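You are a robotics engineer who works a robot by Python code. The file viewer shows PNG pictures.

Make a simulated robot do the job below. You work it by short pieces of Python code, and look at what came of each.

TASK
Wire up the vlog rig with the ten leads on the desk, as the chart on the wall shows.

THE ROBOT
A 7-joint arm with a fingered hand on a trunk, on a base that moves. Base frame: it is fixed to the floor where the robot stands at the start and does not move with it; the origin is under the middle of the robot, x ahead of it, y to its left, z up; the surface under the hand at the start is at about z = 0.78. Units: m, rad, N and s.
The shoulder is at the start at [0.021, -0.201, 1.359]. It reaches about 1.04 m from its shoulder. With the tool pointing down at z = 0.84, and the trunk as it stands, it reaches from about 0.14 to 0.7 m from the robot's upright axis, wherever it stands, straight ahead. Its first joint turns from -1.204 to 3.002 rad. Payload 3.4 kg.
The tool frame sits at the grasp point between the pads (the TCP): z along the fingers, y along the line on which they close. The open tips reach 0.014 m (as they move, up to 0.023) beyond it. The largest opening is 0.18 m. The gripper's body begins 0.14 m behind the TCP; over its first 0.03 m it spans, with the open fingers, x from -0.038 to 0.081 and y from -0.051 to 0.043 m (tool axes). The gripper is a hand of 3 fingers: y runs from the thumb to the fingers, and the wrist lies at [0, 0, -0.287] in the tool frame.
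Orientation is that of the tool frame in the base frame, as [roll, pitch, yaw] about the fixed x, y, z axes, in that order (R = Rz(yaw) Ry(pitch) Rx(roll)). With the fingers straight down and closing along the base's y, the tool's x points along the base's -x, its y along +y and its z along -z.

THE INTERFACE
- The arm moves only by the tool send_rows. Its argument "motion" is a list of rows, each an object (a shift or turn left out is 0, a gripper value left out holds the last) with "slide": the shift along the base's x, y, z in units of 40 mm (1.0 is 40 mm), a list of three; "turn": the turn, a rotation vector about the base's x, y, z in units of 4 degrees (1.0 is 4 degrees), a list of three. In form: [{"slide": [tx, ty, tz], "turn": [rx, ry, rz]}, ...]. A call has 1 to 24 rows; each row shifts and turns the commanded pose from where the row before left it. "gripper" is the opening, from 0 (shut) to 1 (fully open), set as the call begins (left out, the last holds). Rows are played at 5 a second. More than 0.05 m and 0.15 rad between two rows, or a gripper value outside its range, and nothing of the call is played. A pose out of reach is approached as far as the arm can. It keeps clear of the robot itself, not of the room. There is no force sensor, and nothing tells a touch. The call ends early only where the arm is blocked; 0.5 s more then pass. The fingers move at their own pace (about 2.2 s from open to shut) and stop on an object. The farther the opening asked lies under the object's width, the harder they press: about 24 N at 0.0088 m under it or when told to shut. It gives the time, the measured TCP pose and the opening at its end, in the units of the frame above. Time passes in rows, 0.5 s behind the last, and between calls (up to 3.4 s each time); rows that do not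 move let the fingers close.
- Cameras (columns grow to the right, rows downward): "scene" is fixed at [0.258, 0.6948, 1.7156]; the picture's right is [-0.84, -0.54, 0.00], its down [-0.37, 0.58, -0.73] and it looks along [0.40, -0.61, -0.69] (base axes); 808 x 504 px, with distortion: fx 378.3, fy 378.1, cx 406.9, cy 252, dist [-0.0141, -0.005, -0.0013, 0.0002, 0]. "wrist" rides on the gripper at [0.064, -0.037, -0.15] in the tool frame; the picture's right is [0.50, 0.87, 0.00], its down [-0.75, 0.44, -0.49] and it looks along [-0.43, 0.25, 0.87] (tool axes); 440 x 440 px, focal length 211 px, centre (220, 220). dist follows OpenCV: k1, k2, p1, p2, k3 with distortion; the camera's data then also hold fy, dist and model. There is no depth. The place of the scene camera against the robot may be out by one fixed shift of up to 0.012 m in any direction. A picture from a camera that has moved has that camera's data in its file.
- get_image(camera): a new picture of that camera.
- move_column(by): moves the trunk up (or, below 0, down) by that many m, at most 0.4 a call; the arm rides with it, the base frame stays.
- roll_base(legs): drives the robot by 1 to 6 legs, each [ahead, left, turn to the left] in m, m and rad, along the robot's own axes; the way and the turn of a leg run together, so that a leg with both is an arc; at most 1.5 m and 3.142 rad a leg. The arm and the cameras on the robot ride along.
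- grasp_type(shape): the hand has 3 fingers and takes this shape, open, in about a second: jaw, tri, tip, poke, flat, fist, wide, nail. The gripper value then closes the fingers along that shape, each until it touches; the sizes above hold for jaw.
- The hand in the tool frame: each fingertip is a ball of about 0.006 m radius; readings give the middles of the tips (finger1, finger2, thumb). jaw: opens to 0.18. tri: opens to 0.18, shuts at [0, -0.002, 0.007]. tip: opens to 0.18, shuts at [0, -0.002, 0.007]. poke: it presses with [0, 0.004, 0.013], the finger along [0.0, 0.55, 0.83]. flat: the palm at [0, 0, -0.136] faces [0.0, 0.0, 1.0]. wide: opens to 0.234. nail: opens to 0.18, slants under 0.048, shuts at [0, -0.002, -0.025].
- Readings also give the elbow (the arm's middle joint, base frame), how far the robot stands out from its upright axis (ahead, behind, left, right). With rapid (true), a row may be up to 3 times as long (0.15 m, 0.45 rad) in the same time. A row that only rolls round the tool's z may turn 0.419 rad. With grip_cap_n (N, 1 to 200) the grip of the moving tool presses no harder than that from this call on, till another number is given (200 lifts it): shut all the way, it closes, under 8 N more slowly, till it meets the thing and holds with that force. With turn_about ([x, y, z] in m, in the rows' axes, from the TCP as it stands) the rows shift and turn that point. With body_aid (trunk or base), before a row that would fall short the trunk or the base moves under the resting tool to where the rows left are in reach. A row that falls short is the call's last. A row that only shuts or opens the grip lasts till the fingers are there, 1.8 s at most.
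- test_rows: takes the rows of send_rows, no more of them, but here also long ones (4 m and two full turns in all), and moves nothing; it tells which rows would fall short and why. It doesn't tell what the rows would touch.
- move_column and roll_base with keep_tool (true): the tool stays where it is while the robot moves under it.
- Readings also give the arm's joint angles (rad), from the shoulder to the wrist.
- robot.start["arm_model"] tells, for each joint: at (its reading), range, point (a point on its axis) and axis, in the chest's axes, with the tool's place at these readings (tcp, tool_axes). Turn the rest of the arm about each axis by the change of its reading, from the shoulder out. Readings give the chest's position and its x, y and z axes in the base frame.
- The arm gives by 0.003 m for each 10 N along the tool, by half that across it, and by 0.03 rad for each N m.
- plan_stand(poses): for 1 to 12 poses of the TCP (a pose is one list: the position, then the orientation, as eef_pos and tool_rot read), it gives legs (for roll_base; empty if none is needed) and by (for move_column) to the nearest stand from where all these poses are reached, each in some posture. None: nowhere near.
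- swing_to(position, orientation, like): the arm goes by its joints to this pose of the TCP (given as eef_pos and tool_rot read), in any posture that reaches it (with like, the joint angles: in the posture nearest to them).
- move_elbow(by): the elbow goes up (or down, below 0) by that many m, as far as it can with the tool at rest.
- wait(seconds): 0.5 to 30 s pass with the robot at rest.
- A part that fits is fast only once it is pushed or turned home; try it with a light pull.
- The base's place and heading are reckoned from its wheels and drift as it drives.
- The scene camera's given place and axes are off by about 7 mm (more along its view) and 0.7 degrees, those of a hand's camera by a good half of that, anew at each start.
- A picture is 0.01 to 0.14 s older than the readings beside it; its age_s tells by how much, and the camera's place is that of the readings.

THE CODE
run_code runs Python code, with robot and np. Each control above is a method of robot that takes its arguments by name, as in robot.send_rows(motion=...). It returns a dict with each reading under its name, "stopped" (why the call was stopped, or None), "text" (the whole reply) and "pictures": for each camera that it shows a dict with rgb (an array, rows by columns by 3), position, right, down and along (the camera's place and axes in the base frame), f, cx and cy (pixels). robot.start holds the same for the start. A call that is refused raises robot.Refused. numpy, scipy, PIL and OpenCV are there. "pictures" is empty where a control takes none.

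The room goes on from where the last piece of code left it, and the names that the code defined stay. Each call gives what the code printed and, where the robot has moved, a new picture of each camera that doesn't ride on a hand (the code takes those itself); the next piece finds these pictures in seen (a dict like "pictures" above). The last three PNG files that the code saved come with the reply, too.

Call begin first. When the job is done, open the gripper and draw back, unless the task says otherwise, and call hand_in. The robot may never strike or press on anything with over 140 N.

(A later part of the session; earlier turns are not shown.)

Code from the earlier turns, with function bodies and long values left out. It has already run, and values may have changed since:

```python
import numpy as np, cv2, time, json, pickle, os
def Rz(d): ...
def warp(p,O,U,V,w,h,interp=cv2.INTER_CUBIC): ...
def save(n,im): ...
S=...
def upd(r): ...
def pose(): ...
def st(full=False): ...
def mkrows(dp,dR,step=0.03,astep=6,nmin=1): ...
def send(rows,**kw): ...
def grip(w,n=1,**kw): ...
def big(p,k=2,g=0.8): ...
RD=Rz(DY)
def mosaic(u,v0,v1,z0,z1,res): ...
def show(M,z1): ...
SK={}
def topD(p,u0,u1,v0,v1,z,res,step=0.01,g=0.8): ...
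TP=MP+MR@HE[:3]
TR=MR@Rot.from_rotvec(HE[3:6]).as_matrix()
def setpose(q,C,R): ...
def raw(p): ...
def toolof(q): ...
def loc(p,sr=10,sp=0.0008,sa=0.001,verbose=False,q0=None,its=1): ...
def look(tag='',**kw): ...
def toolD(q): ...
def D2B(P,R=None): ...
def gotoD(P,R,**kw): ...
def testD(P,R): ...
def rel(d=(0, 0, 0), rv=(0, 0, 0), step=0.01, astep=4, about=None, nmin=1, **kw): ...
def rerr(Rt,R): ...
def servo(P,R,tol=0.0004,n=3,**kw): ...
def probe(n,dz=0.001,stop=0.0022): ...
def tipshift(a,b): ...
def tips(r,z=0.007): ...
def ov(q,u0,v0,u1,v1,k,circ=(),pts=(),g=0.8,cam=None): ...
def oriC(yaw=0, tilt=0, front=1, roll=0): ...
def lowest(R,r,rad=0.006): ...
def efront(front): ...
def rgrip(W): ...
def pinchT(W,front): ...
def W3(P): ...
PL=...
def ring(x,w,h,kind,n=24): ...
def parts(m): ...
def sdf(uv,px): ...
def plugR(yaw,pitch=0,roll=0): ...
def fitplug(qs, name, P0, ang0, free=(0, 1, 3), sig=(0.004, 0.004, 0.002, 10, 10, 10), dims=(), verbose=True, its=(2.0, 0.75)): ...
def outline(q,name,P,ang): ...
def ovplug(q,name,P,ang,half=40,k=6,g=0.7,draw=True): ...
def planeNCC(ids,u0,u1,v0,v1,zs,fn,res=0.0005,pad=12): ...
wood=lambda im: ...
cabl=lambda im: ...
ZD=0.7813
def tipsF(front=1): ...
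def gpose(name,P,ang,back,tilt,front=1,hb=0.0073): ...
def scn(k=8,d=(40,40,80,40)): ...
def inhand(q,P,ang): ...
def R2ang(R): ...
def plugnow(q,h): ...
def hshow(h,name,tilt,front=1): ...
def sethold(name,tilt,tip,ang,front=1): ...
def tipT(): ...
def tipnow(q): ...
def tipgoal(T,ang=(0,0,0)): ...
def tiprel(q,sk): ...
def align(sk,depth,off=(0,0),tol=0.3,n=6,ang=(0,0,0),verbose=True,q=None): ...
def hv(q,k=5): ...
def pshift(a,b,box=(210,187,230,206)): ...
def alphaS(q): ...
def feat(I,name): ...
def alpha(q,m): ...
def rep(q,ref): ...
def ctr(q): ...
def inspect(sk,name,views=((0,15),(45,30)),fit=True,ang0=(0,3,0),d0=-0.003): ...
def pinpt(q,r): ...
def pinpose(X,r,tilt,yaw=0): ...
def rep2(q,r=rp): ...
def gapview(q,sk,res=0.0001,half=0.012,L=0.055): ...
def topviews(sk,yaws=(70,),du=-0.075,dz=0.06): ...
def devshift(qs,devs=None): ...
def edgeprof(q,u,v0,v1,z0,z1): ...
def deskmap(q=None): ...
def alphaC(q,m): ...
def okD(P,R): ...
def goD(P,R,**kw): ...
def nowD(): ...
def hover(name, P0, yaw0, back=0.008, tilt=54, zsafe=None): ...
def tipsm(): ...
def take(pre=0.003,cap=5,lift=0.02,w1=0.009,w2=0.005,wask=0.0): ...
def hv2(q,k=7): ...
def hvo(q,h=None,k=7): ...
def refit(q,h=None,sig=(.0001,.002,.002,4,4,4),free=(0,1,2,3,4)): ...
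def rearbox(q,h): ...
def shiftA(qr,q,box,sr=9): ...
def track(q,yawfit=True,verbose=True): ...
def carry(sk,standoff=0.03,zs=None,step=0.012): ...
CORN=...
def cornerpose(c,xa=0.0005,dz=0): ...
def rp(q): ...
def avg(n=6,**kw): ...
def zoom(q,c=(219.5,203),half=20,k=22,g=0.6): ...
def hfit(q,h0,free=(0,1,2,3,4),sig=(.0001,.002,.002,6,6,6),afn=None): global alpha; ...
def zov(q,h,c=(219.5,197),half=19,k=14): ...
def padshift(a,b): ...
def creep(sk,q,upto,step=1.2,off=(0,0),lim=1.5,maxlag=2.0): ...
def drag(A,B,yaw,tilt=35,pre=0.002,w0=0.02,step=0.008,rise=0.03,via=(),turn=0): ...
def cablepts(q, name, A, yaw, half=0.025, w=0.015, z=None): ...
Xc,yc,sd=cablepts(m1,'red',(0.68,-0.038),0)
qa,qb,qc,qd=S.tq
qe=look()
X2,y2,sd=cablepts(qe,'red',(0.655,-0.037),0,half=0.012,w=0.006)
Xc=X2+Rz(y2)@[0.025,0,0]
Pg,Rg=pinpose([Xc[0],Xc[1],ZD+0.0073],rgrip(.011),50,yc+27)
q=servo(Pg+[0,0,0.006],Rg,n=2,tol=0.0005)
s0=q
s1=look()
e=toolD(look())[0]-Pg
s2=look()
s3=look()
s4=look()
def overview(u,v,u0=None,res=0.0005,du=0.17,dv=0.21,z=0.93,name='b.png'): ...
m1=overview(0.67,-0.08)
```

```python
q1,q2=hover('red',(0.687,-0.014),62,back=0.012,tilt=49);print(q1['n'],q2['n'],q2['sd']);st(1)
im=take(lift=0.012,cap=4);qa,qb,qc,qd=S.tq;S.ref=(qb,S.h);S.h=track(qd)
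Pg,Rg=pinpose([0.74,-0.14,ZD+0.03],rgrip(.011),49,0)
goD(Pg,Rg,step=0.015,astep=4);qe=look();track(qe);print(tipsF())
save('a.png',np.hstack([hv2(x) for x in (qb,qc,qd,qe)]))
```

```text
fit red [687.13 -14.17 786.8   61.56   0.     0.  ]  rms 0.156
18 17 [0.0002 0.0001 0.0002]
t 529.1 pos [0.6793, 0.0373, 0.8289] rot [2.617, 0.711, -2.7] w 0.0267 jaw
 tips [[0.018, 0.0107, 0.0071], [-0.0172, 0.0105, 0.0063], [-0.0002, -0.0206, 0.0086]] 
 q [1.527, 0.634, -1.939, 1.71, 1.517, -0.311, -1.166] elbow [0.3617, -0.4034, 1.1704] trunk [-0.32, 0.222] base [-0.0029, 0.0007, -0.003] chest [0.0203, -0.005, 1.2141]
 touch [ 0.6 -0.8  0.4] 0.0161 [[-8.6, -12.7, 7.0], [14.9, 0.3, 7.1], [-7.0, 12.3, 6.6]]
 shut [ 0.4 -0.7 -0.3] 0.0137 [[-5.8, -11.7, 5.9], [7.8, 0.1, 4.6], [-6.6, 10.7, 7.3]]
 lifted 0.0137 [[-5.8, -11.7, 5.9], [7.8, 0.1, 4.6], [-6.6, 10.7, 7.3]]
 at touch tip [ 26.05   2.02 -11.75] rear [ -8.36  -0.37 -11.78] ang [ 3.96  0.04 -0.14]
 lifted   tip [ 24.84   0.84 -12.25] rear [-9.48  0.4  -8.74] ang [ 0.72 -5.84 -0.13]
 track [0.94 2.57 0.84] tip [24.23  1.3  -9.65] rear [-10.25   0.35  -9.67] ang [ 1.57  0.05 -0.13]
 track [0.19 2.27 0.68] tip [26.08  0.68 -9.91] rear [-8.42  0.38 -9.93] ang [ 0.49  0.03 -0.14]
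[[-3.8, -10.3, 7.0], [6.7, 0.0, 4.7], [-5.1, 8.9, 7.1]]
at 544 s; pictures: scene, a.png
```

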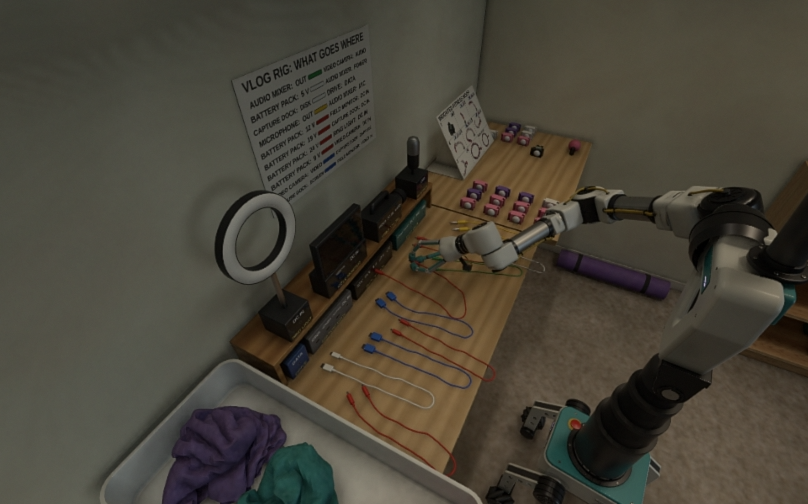

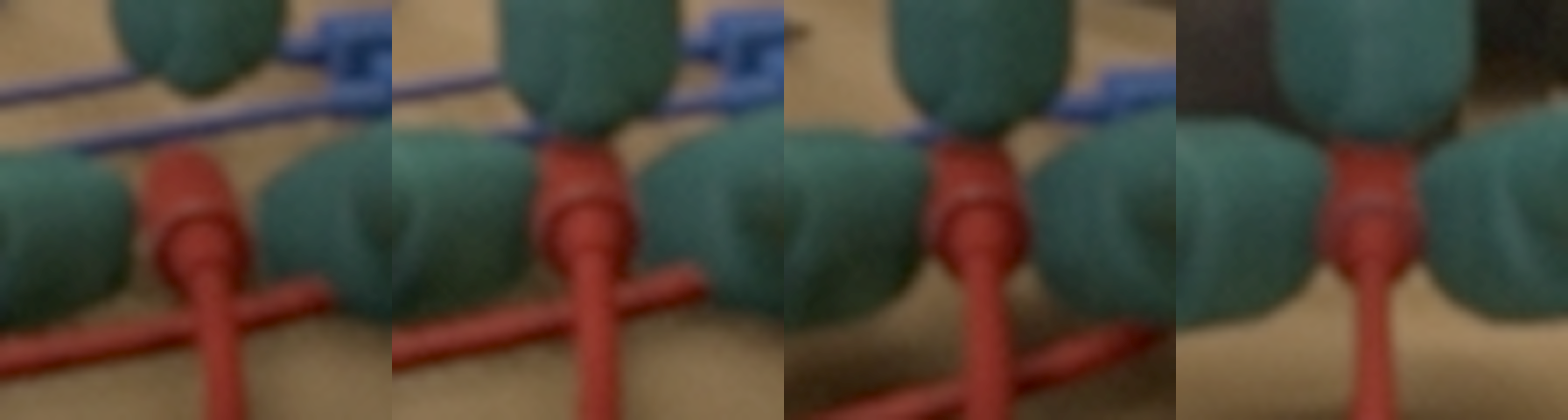

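```python
lib10=r'''
def take(pre=0.0035,cap=4,lift=0.012,press=0.003,direct=False):
    name,tilt,back=S.name,S.tilt,S.back;m=PL[name];P,a=S.plug
    Pg,Rg=gpose(name,P,a,back,tilt);rg=rgrip(m['W']);wg=2*rg-0.012;S.Pg=Pg
    def r_(t,q): print(' '+t,((toolD(q)[0]-Pg)*1000).round(1),S.r['width'],tipsF())
    if not direct: q=servo(Pg+[0,0,0.007],Rg,tol=0.0006,n=3)
    grip(wg+0.005,n=2,grip_cap_n=cap)
    q=servo(Pg+[0,0,0.002],Rg,tol=0.0005,n=2);rel([0,0,-pre]);qa=look()
    grip(max(wg-0.006,0),n=4,grip_cap_n=cap);qb=look();r_('shut',qb)
    rel([0,0,-press]);qc=look();r_('pressed',qc)
    rel([0,0,lift+press],step=0.005);qd=look();r_('lifted',qd)
    Pa,aa=fitplug([qa],name,P,a,sig=(.0004,.002,.002,3,3,3),its=(1.0,0.75),verbose=False)
    Pb,ab=fitplug([qc],name,Pa,aa,sig=(.0002,.002,.002,3,3,3),its=(1.0,0.75),verbose=False);hb=inhand(qc,Pb,ab);print(' on desk',hshow(hb,name,tilt),(Pa-P)*1000)
    S.h=hb;S.tq=[qa,qb,qc,qd];S.ref=(qc,hb);h=track(qd)
    if h is not None: S.h=h
    return np.hstack([hv2(qa),hv2(qb),hvo(qc,hb),hvo(qd)])
def putdown(P2,yaw):
    m=PL[S.name];Pg,Rg=pinpose([P2[0],P2[1],ZD+0.0073],rgrip(m['W']),S.tilt,yaw)
    goD(Pg+[0,0,0.008],Rg,step=0.015,astep=4);q=servo(Pg+[0,0,0.003],Rg,n=1);P,a=plugnow(q,S.h)
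    grip(m['W']+0.017,n=2,grip_cap_n=5);rel([0,0,0.02]);return P,a
'''
open('lib10.py','w').write(lib10);exec(lib10)
P,a=putdown((0.745,-0.15),0);print(P,a)
q1,q2=hover('red',P,a[0],back=0.012,tilt=50)
i0=np.hstack([ovplug(x,'red',*S.plug,40,5)[::-1,::-1] for x in (q1,q2)])
im=take();save('a.png',im);save('b.png',i0)
```

```text
[ 0.76   -0.1499  0.791 ] [ 1.6262  0.0639 -0.2675]
fit red [ 763.3  -151.07  786.8     1.6     0.      0.  ]  rms 0.149
 shut [ 0.4  0.1 -1.1] 0.0111 [[-5.1, -11.3, 6.6], [7.4, 0.4, 6.0], [-6.0, 10.0, 6.9]]
 pressed [ 0.5 -0.  -1.3] 0.011 [[-5.1, -11.3, 6.6], [7.4, 0.4, 6.0], [-6.0, 10.0, 6.9]]
 lifted [-0.4 -0.3 10.7] 0.0113 [[-6.1, -10.0, 6.7], [5.5, -0.9, 5.1], [-6.0, 11.1, 6.6]]
 on desk tip [ 23.12   0.72 -10.13] rear [-11.38   0.85 -10.03] ang [-0.21 -0.17 -0.16] [0.0067 0.057  0.    ]
 track [-1.43 -0.65  0.91] tip [ 23.13   0.54 -10.66] rear [-11.36   0.03 -10.56] ang [ 0.85 -0.17 -0.16]
at 558 s; pictures: scene, a.png, b.png
```

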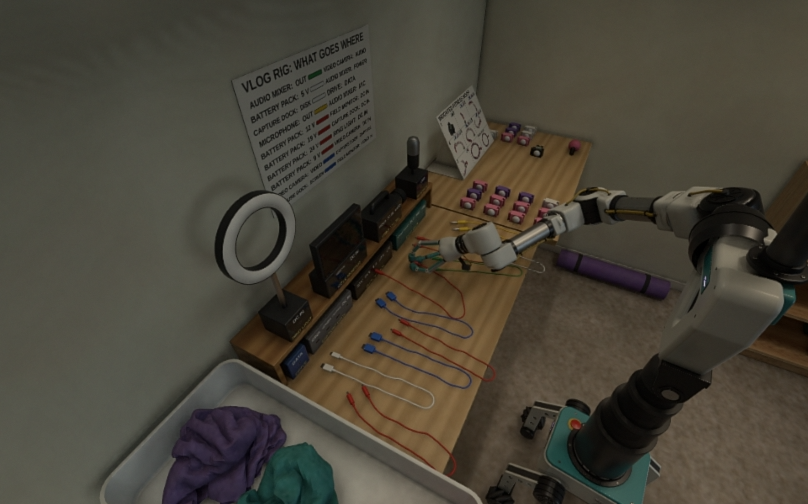

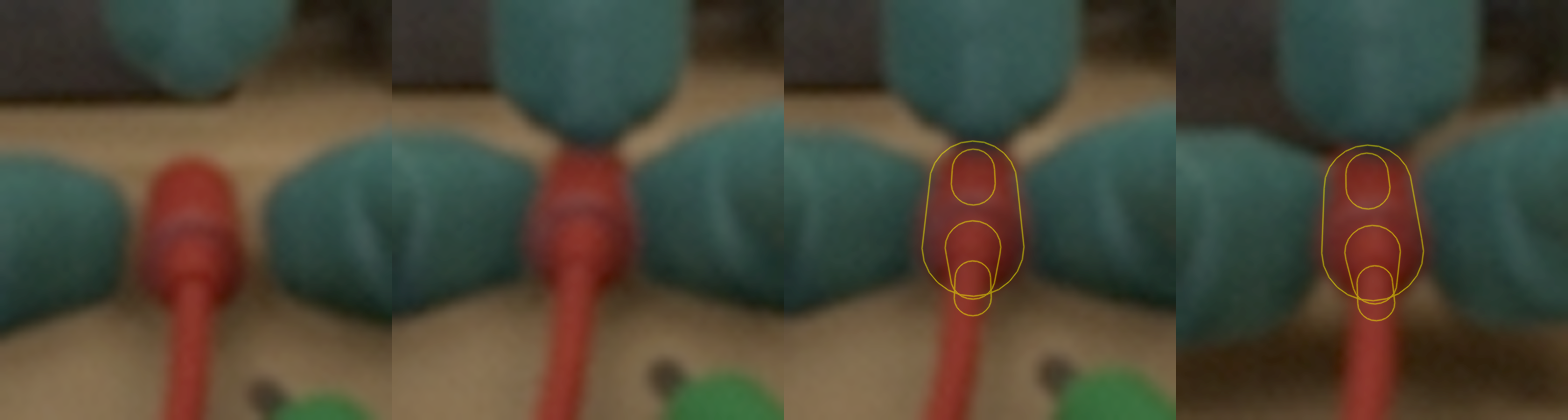

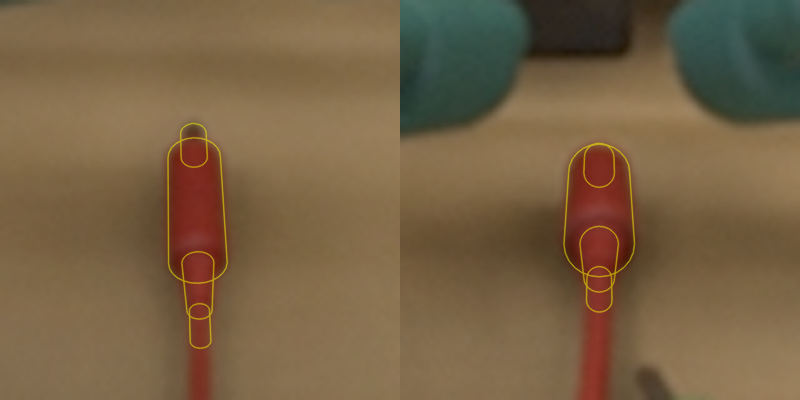

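```python
sk='cam.DC';qd=S.tq[3];seq=[qd]
Pg,Rg=tipgoal(SK[sk]+[-0.012,0,0]);P,R=nowD()
for f in (0.35,0.7,1.0):
    goD(P+(Pg-P)*np.array([f*f,f,f]),Rg,step=0.015);q=look();seq.append(q);track(q);print('   ',padshift(qd,q),tipsF())
save('a.png',np.hstack([hv2(x) for x in seq]))
```

```text
track [-1.8  -2.12  0.93] tip [ 23.14   0.14 -11.82] rear [-11.36  -0.02 -11.72] ang [ 0.27 -0.17 -0.16]
    [-0.17 -0.32  0.21  0.31] [[-6.1, -10.0, 6.7], [5.3, 0.9, 4.5], [-6.0, 11.1, 6.6]]
 track [-1.66 -2.58  0.92] tip [ 23.27  -0.15 -12.18] rear [-11.23   0.13 -12.08] ang [-0.45 -0.17 -0.16]
    [-0.19 -0.2   0.28  0.33] [[-6.1, -10.0, 6.7], [5.3, 0.9, 4.5], [-6.0, 11.1, 6.6]]
 track [-1.5  -1.64  0.86] tip [ 23.14   0.32 -11.44] rear [-11.36  -0.09 -11.34] ang [ 0.68 -0.17 -0.16]
    [-0.1  -0.32  0.23  0.25] [[-6.1, -10.0, 6.7], [5.3, 0.9, 4.5], [-6.0, 11.1, 6.6]]
at 562 s; pictures: scene, a.png
```

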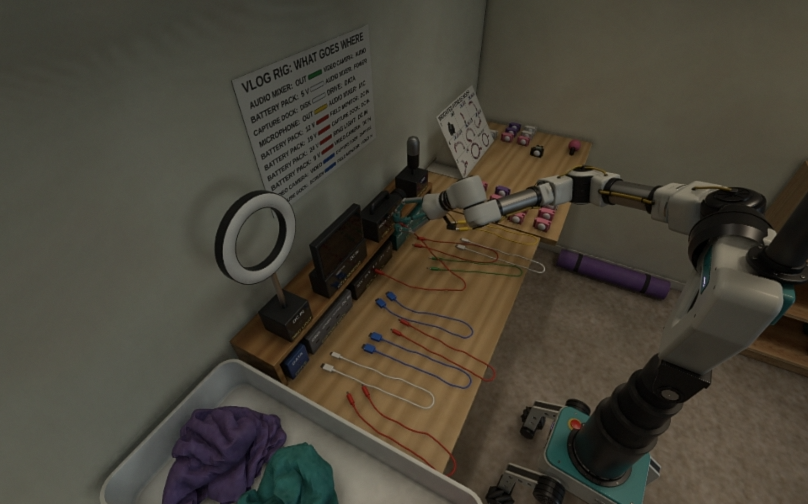

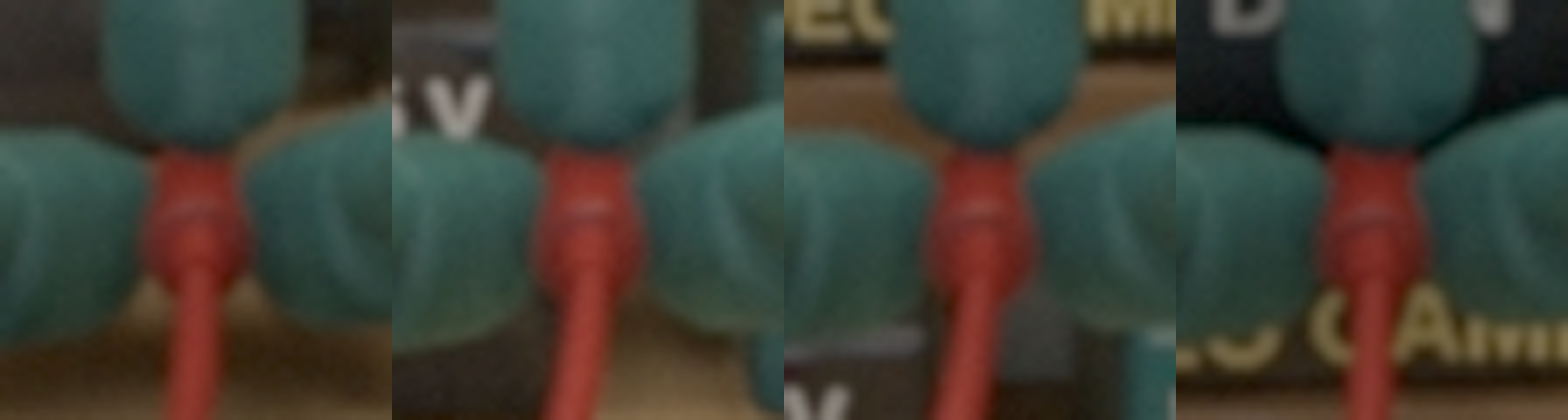

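```python
sethold('red',50,(23.5,0.2,-10.1),(0.4,2.0,0))
q=align(sk,-4,n=5,tol=0.35,verbose=False);print(tiprel(q,sk),shiftA(seq[-1],q,rearbox(q,S.h)).round(2))
seq=creep(sk,q,2.3,step=1.0,lim=0.8,maxlag=1.5)
save('a.png',np.hstack([hv2(x,6) for x in [seq[0]]+seq[-3:]]))
```

```text
(array([-4.3377,  0.2956, -0.1055]), array([0.2658, 0.0993, 0.1622])) [ 0.1  -0.67  0.96]
  cmd -3.3 [-3.7  -0.03  0.55] plug [ 0.12 -0.29  0.98] pads [ 0.01 -0.28  0.02  0.04]
  cmd -2.3 [-1.87  0.35  0.19] plug [-0.03 -0.96  0.99] pads [-0.01 -0.38 -0.02 -0.01]
at 565 s; pictures: scene, a.png
```

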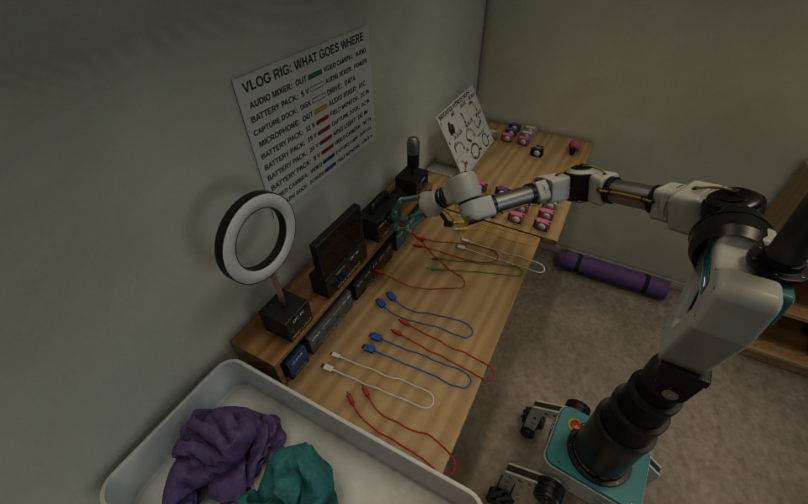

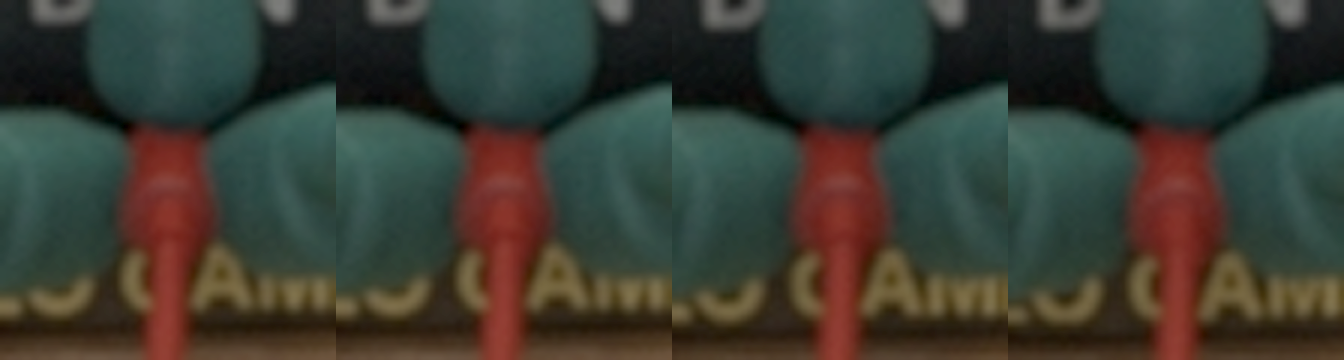

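```python
q0=seq[0];box=rearbox(q0,S.h);out=[seq[-1]]
rel([-0.004,0,0]);q=look();out.append(q);print(tiprel(q,sk)[0].round(2),shiftA(q0,q,box).round(2),padshift(q0,q))
for k in range(2):
    upd(robot.wait(seconds=1.0));q=look();out.append(q);print(tiprel(q,sk)[0].round(2),shiftA(q0,q,box).round(2),padshift(q0,q),tipsF())
save('a.png',np.hstack([hv2(x,6) for x in out]));save('b.png',scn(12,(25,25,35,25)))
```

```text
[-5.78 -0.17  0.68] [ 1.15 -0.98  0.98] [ 0.45 -0.85  0.56  0.74]
[-5.73  0.1   0.46] [ 0.91 -1.21  0.97] [ 0.6  -0.34  1.02  0.53] [[-6.1, -11.2, 8.1], [5.9, -0.6, 4.9], [-5.7, 9.2, 7.1]]
[-5.72  0.06  0.49] [ 0.91 -1.25  0.98] [ 0.6  -0.38  1.02  0.6 ] [[-6.1, -11.2, 8.1], [5.9, -0.6, 4.9], [-5.7, 9.2, 7.1]]
at 570 s; pictures: scene, a.png, b.png
```

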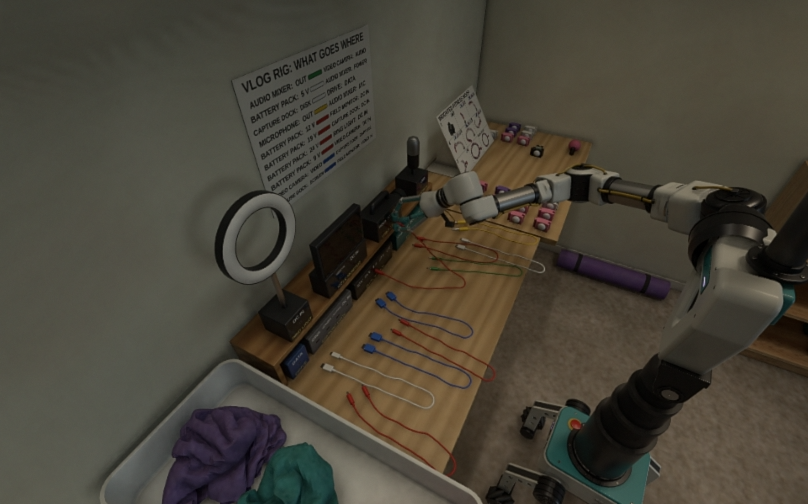

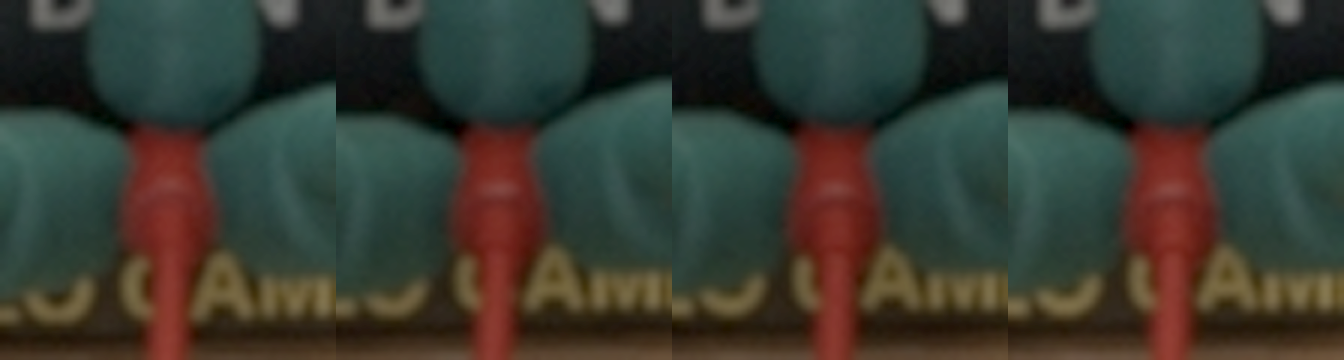

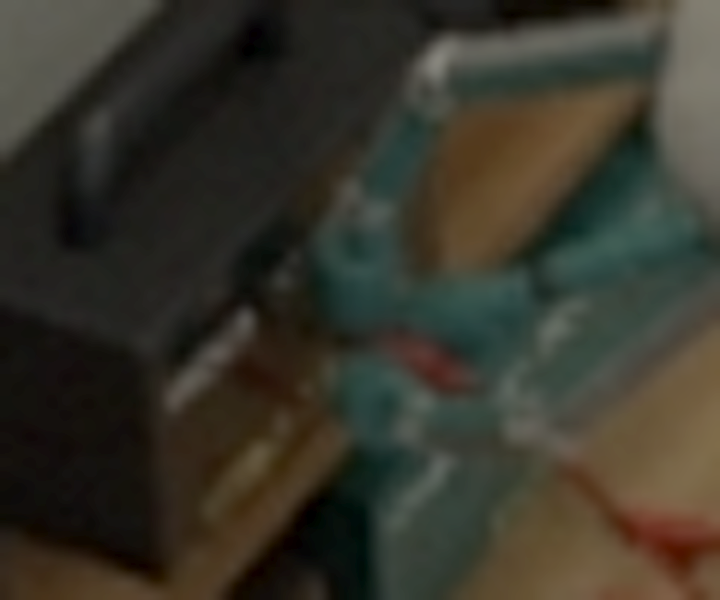

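```python
def cornerP(c,du=-0.0015,xa=0.0,below=0.0035):
    # TCP pose with the lower balls `below` under the axis of a plug lying on the corner
    A,yaw=CORN[c];m=PL[S.name];X=np.array(A)+[du,0,0.001]+Rz(yaw)@[xa,0,0]+[0,0,m['H']/2-below]
    return pinpose(X,rgrip(m['W']),S.tilt,yaw)
Pg,Rg=cornerP('camR');assert okD(Pg,Rg)
P,R=nowD()
def path(pts,step=0.02,astep=4,**kw):
    rows=[];p0,Ra=pose()
    for P_,R_ in pts:
        Pb,Rb=D2B(P_,R_);rows+=mkrows(Pb-p0,Rb@Ra.T,step,astep);p0,Ra=Pb,Rb
    return send(rows,**kw)
path([([P[0]-0.015,P[1]-0.03,Pg[2]+0.02],oriC(15,S.tilt,1)),(Pg+Rz(45)@[-0.02,0,0.02],Rg),(Pg+[0,0,0.014],Rg)])
q=look();s0=q;rp(q);Pn,Rn=toolD(q)
rel(Pg-Pn+[0,0,0.005],rerr(Rg,Rn),step=0.004);q=look();s1=q;rp(q)
e=toolD(q)[0]-Pg;rel([-e[0],-e[1],-0.006],step=0.003);s2=look();rp(s2)
save('a.png',np.hstack([hv2(x,6) for x in (s0,s1,s2)]))
```

```text
[-0.  -0.1 12.5] [  0.25 -11.08   0.93] 0.0105 [[-6.1, -11.2, 8.1], [5.9, -0.6, 4.9], [-5.1, 8.2, 7.5]] 11
[-0.1 -0.4  6.5] [ 0.78 -9.76  0.93] 0.0105 [[-4.9, -11.1, 6.6], [7.5, -0.2, 6.2], [-5.1, 8.2, 7.5]] 9
[-0.  -0.4  5. ] [ 1.82 -5.73  0.92] 0.0107 [[-3.6, -11.3, 6.8], [7.5, -0.2, 6.2], [-5.1, 8.2, 7.5]] 9
at 575 s; pictures: scene, a.png
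```

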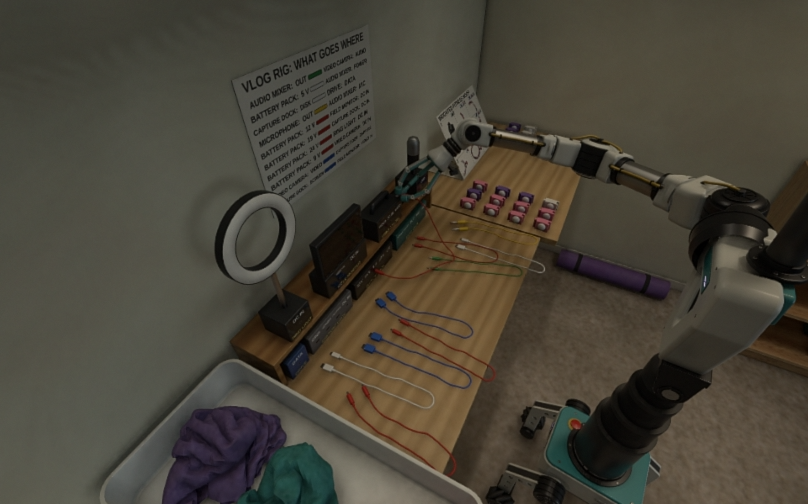

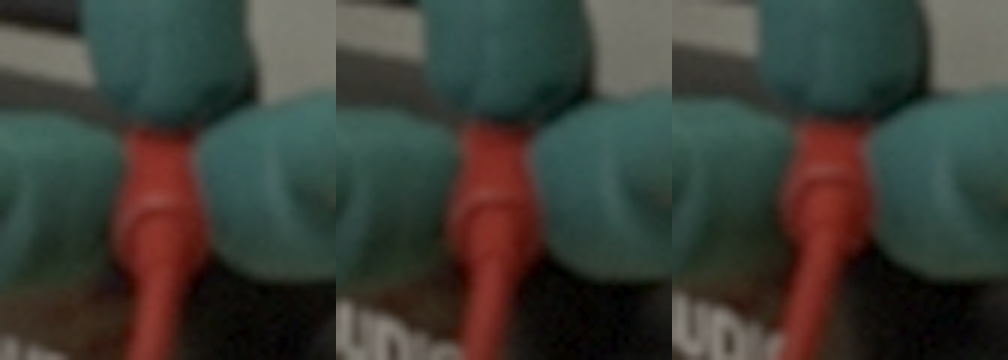

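```python
grip(0.0165,n=1,grip_cap_n=5);s3=look();rp(s3)
e=toolD(s3)[0]-Pg
if e[2]>0.0008: rel([0,0,-min(e[2],0.002)]);s3=look();rp(s3)
grip(0.0,n=4,grip_cap_n=5);s4=look();rp(s4)
save('a.png',np.hstack([hv2(x,6) for x in (s2,s3,s4)]))
```

```text
[-0.5 -0.6  1.2] [1.67 6.28 0.9 ] 0.0152 [[-5.5, -13.3, 7.0], [11.6, -1.1, 5.9], [-6.4, 10.5, 6.5]] 7
[-0.2 -0.2  0.8] [1.57 6.89 0.9 ] 0.0158 [[-5.5, -13.3, 7.0], [11.6, -0.2, 6.3], [-6.5, 11.5, 6.9]] 8
[-0.3 -0.1 -0. ] [0.46 8.88 0.93] 0.013 [[-4.5, -10.9, 6.8], [12.8, 0.1, 7.0], [-5.3, 9.0, 6.8]] 8
at 578 s; pictures: scene, a.png
```

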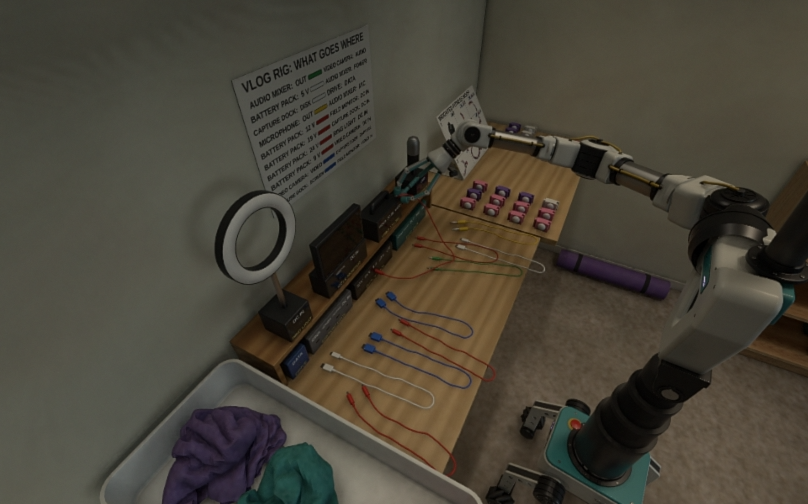

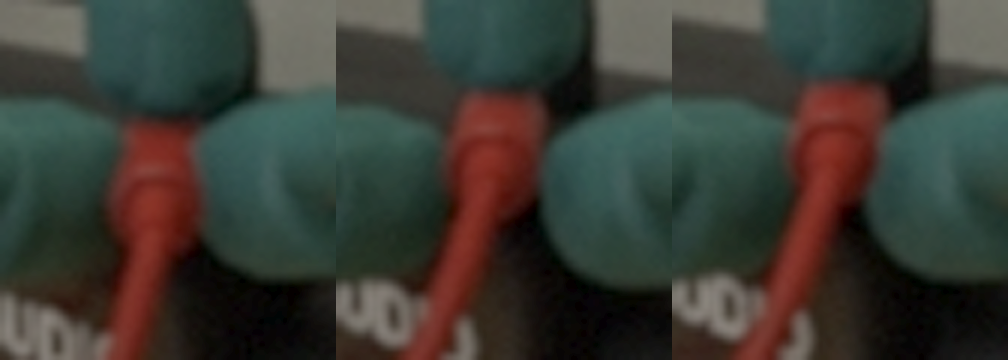

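```python
rel([-0.001,0,0.012],step=0.004);t1=look();rp(t1)
path([(Pg+Rz(45)@[-0.04,0,0.015],oriC(40,55,1)),(np.array([0.785,-0.215,0.985]),oriC(5,70,1))],step=0.015);t2=look();print(tipsF())
out=[t1,t2]
for cap in (12,20):
    grip(0.0,n=3,grip_cap_n=cap);q=look();out.append(q);print(cap,S.r['width'],tipsF())
save('a.png',np.hstack([hv2(x,7) for x in out]));save('b.png',scn(12,(25,25,35,25)))
```

```text
[-1.8  0.7 10.8] [4.62 4.74 0.75] 0.0136 [[-4.5, -10.9, 6.8], [10.1, 0.3, 4.9], [-5.3, 9.8, 6.1]] 11
[[-4.5, -10.9, 6.8], [10.4, -0.0, 5.8], [-5.2, 8.9, 6.6]]
12 0.0126 [[-3.0, -10.5, 6.4], [9.0, 0.9, 5.1], [-5.1, 8.6, 5.4]]
20 0.0134 [[-3.0, -10.5, 6.4], [7.1, 1.2, 5.1], [-4.6, 7.6, 5.9]]
at 585 s; pictures: scene, a.png, b.png
```

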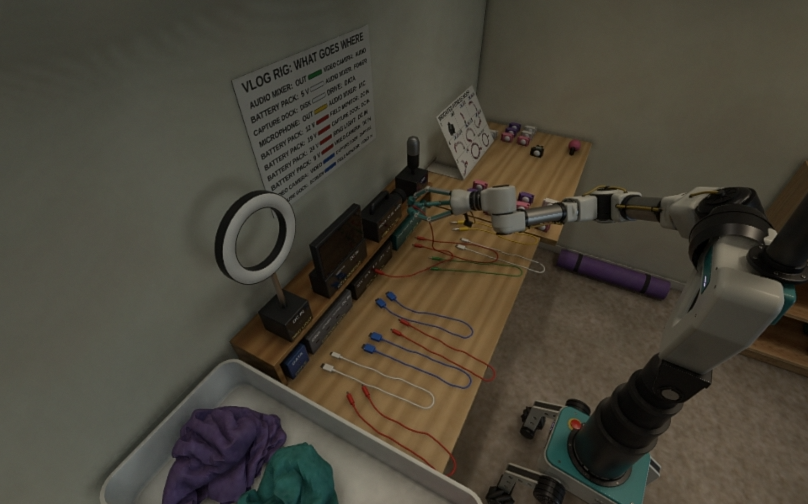

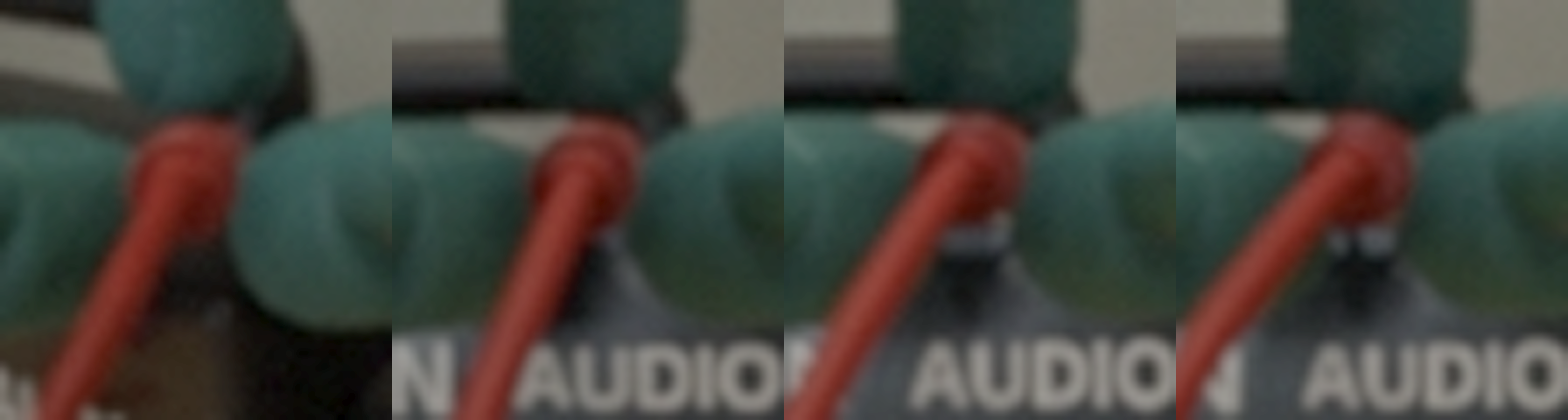

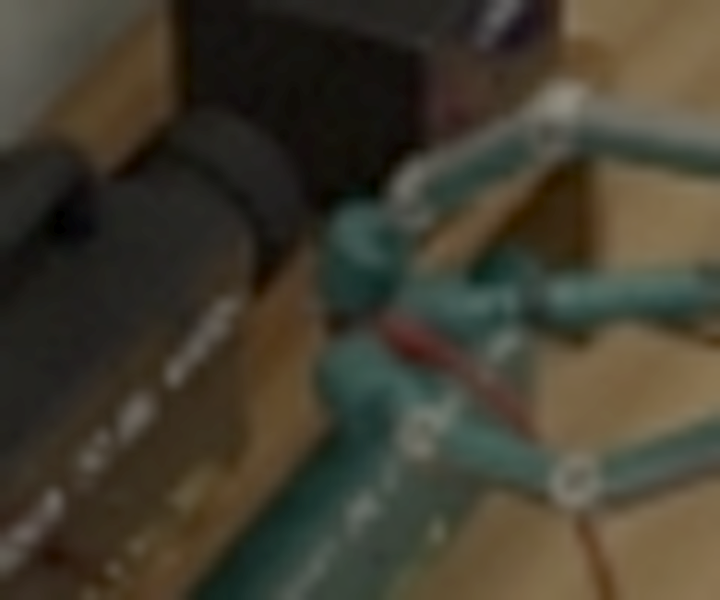

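```python
grip(0.0,n=3,grip_cap_n=24)
goD([0.775,-0.19,1.045],oriC(0,72,1),step=0.015);q=avg(6);print(S.r['width'],tipsF())
S.tilt=72;sethold('red',72,(28.0,0.5,-1.5),(0,0,0));h0=S.h
hA=hfit(q,h0,sig=(.0001,.003,.003,6,6,6));hB=hfit(q,h0,afn=alphaC,sig=(.0001,.003,.003,6,6,6))
save('a.png',np.hstack([zov(q,h,c=(219.5,202)) for h in (None,hA,hB)]));save('b.png',scn(12,(25,25,35,25)))
```

```text
0.0127 [[-3.7, -10.3, 6.8], [7.2, 0.8, 4.3], [-4.6, 7.6, 5.9]]
 refit tip [27.9   6.87 -6.2 ] rear [-6.12  1.22 -5.22] ang [ 9.42 -1.63 -0.01] rms 0.204
 refit tip [27.89  5.83 -7.66] rear [-6.15  0.75 -5.24] ang [ 8.49 -4.03 -0.01] rms 0.116
at 589 s; pictures: scene, a.png, b.png
```

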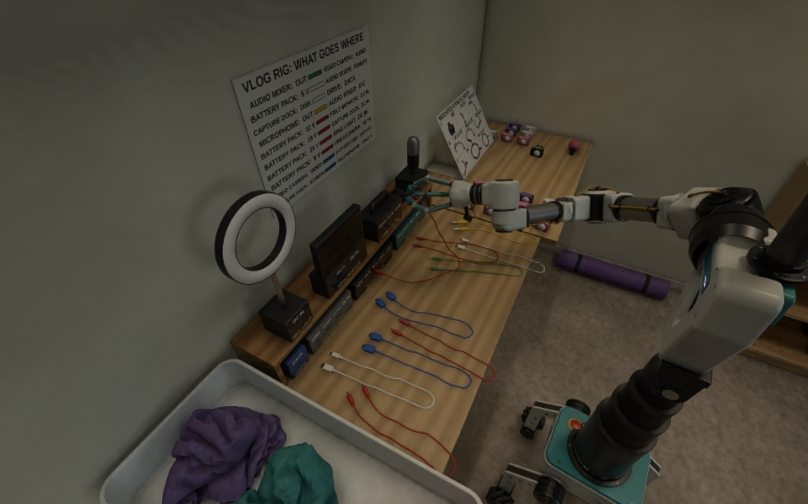

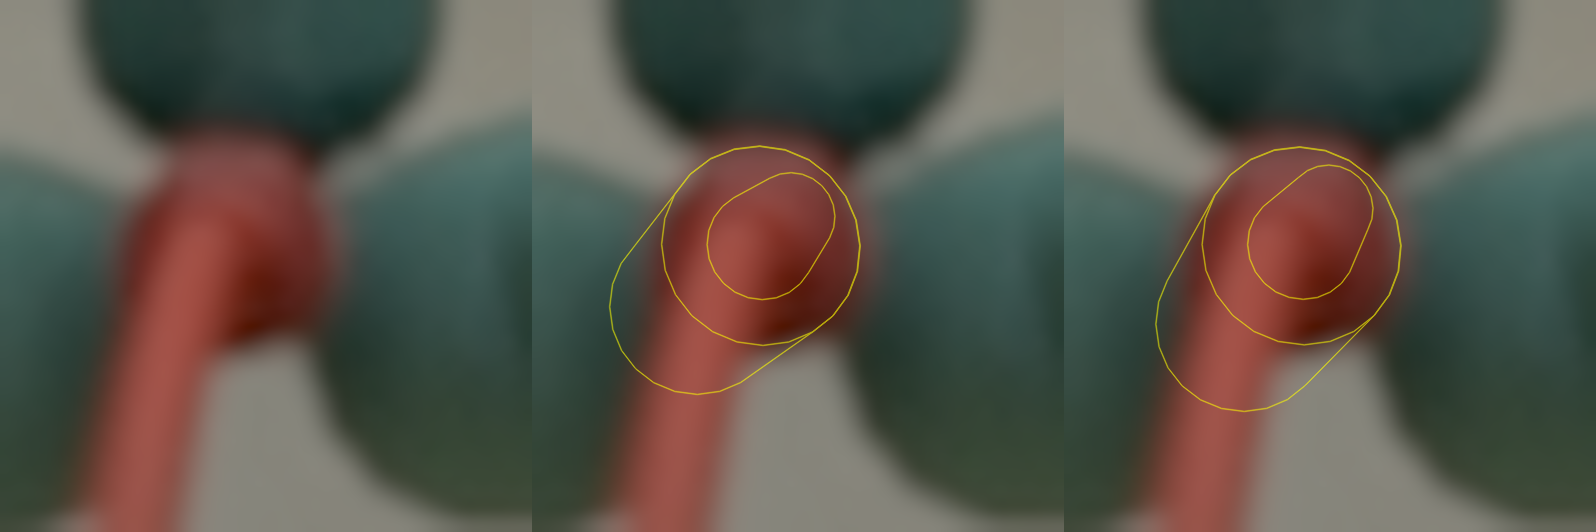

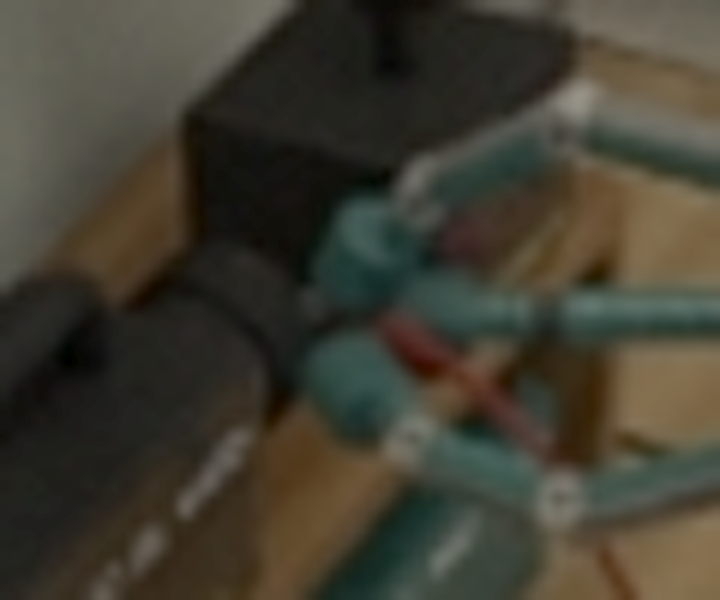

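```python
import inspect as _ins, dis
names=[k for k,v in globals().items() if callable(v) and getattr(v,'__module__',None) in (None,'__main__',globals().get('__name__')) and hasattr(v,'__code__')]
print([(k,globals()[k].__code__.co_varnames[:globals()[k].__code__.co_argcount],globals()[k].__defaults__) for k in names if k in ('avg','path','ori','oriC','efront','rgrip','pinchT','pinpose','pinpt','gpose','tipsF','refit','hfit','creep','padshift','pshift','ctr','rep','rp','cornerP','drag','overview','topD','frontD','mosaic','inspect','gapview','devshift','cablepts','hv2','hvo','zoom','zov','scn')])
print(CORN); print({k:v.round(4) for k,v in SK.items()})
print(TP,TR); print(oriC(0,72,1)); print(oriC(0,90,1)); print(oriC(0,0,1));print(oriC(0,90,0))
st(1); print(tipsF())
q=look(); print(toolD(q))
save('a.png',np.hstack([big(q,2),cv2.resize(np.ascontiguousarray(hv2(q)),(880,880))]))
```

```text
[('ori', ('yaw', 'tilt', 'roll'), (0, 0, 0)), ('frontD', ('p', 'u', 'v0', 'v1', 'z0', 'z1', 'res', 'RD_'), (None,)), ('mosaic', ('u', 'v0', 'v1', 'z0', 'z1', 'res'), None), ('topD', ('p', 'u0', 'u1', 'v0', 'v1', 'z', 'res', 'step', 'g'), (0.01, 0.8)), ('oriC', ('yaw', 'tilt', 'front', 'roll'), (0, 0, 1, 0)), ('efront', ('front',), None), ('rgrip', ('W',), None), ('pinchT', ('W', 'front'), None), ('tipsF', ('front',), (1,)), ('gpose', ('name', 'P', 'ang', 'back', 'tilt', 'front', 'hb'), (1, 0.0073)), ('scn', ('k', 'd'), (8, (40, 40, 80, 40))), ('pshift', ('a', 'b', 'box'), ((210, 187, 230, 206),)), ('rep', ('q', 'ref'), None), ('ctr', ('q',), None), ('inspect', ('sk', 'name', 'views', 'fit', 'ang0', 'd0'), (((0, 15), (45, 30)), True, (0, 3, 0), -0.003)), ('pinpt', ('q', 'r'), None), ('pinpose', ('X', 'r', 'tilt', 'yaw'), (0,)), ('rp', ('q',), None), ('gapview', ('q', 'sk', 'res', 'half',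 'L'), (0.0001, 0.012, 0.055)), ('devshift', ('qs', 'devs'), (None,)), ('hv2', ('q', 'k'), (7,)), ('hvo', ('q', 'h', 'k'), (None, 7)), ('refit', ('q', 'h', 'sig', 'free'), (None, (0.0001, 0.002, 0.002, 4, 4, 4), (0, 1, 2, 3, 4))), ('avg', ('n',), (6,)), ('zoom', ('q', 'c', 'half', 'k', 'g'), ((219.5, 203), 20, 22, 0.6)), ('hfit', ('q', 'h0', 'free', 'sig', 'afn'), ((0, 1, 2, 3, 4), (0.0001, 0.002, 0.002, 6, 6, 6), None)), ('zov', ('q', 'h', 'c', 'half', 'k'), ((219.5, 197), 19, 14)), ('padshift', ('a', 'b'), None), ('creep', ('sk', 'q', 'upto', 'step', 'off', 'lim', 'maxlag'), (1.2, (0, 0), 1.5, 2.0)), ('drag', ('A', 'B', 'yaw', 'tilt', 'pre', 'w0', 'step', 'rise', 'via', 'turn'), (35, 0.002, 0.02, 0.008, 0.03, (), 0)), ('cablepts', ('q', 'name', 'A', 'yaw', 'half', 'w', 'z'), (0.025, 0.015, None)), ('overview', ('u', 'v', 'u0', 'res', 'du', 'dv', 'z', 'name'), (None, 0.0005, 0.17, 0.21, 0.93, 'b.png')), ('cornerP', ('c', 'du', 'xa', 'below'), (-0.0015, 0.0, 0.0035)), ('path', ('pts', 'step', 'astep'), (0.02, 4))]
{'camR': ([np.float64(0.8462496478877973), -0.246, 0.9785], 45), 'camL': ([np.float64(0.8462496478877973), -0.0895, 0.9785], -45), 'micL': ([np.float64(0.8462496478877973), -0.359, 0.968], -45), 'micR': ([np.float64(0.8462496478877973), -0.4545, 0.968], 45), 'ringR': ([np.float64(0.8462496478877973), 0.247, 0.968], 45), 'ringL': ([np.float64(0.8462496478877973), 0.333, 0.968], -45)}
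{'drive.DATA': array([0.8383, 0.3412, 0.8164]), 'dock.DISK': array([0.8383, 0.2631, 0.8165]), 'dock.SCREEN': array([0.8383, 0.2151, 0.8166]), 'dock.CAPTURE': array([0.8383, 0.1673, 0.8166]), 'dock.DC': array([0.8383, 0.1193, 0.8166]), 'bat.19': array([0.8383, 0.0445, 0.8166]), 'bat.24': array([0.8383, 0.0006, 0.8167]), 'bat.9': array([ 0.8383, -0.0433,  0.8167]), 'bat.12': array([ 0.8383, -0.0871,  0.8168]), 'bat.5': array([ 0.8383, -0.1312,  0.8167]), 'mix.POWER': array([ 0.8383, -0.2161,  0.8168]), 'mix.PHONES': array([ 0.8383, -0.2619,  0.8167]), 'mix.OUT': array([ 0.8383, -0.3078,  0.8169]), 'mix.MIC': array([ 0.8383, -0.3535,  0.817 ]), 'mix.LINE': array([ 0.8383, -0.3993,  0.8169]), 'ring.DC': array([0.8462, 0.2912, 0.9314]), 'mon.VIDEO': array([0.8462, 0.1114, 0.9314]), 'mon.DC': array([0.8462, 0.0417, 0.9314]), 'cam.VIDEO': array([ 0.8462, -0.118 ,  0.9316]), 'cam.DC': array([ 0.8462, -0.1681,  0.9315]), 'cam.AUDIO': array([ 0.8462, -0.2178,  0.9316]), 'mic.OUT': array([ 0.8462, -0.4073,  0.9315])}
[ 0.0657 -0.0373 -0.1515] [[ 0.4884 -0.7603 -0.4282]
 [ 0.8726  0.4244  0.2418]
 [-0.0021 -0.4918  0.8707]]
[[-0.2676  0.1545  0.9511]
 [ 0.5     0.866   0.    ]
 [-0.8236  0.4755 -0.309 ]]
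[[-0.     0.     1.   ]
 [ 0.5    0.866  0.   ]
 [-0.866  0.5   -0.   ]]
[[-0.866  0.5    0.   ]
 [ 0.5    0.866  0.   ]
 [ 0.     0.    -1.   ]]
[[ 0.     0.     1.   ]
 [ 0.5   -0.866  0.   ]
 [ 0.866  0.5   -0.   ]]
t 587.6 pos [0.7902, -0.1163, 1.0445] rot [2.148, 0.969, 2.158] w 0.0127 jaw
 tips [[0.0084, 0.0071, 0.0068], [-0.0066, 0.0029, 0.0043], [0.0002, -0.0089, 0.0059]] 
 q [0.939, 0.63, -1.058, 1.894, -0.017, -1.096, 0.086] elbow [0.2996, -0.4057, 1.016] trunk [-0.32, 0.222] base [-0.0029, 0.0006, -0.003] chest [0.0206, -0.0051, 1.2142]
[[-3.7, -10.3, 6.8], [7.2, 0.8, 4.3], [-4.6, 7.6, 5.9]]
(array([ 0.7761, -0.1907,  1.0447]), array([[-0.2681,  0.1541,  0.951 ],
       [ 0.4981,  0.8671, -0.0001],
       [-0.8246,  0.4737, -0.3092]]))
at 589 s; pictures: a.png
```

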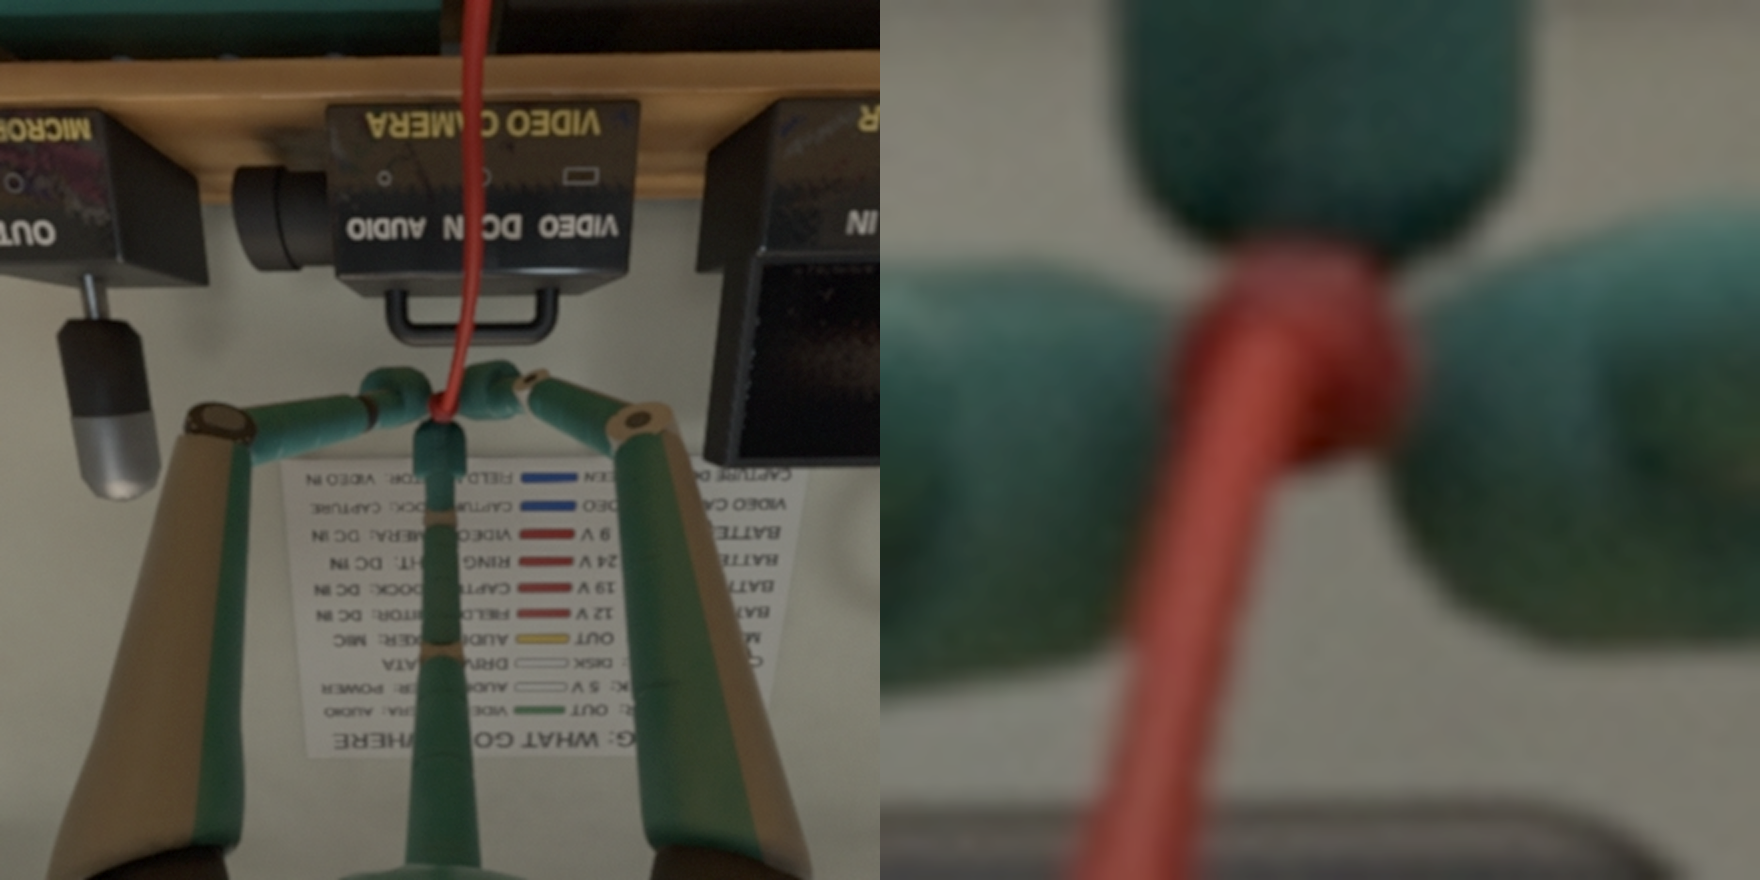

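```python
src='''
def step_in(sk,q,upto,step=1.2,off=(0,0),maxlag=1.5,verbose=True,corr=0.5,lag0=0.0):
    # push along +u until the nominal tip depth reaches upto (mm) or the tool lags by maxlag
    T,a=tiprel(q,sk);cmd=T[0]+lag0;d0=T[0];log=[]
    while T[0]<upto-0.25:
        s=min(step,max(upto-T[0],0.6));c=(np.array(off)-T[1:])*corr if cmd-T[0]<0.8 else np.zeros(2)
        rel(np.r_[s,np.clip(c,-0.4,0.4)]/1000);cmd+=s;q=look();T,a=tiprel(q,sk);log.append((cmd,T.copy()))
        if verbose: print('   in',T.round(2),a.round(1),'lag %.2f'%(cmd-T[0]),S.r['width'],q['n'])
        if cmd-T[0]>maxlag: break
    S.lag=cmd-T[0];return q
'''
open('lib11.py','w').write(src);exec(src)
sk='cam.DC'
sethold('red',72,(28.6,1.15,-0.2),(0.3,8,0))
Pg,Rg=tipgoal(SK[sk]+[-0.03,0,0]);print(Pg,R2ang(Rg),okD(Pg,Rg))
robot.move_elbow(by=0.08)
upd(robot.wait(seconds=0.5))
goD(Pg+[-0.01,0,0.06],Rg,step=0.015);goD(Pg,Rg,step=0.015)
q=align(sk,-6,tol=0.3);qa=q
st(1)
save('a.png',np.hstack([big(q,2),cv2.resize(np.ascontiguousarray(hv2(q)),(880,880))]))
```

```text
[ 0.788  -0.1691  0.9357] [126.9429 -51.1457 134.3285] True
  al 0 [-29.51   0.58   1.16] [0.16 0.28 0.1 ] 25
  al 1 [-6.17  0.05  0.33] [0.19 0.29 0.1 ] 20
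  al 2 [-5.5  -0.25 -0.19] [0.15 0.29 0.09] 21
t 597.1 pos [0.8248, -0.0933, 0.9345] rot [2.339, 0.892, 2.307] w 0.0134 jaw
 tips [[0.0088, 0.006, 0.0064], [-0.0065, 0.0024, 0.0054], [0.0002, -0.0089, 0.0059]] 
 q [1.147, 0.607, -1.459, 1.653, 0.051, -0.965, 0.365] elbow [0.3346, -0.3926, 1.064] trunk [-0.32, 0.222] base [-0.0029, 0.0006, -0.003] chest [0.0212, -0.004, 1.2137]
at 597 s; pictures: scene, a.png
```

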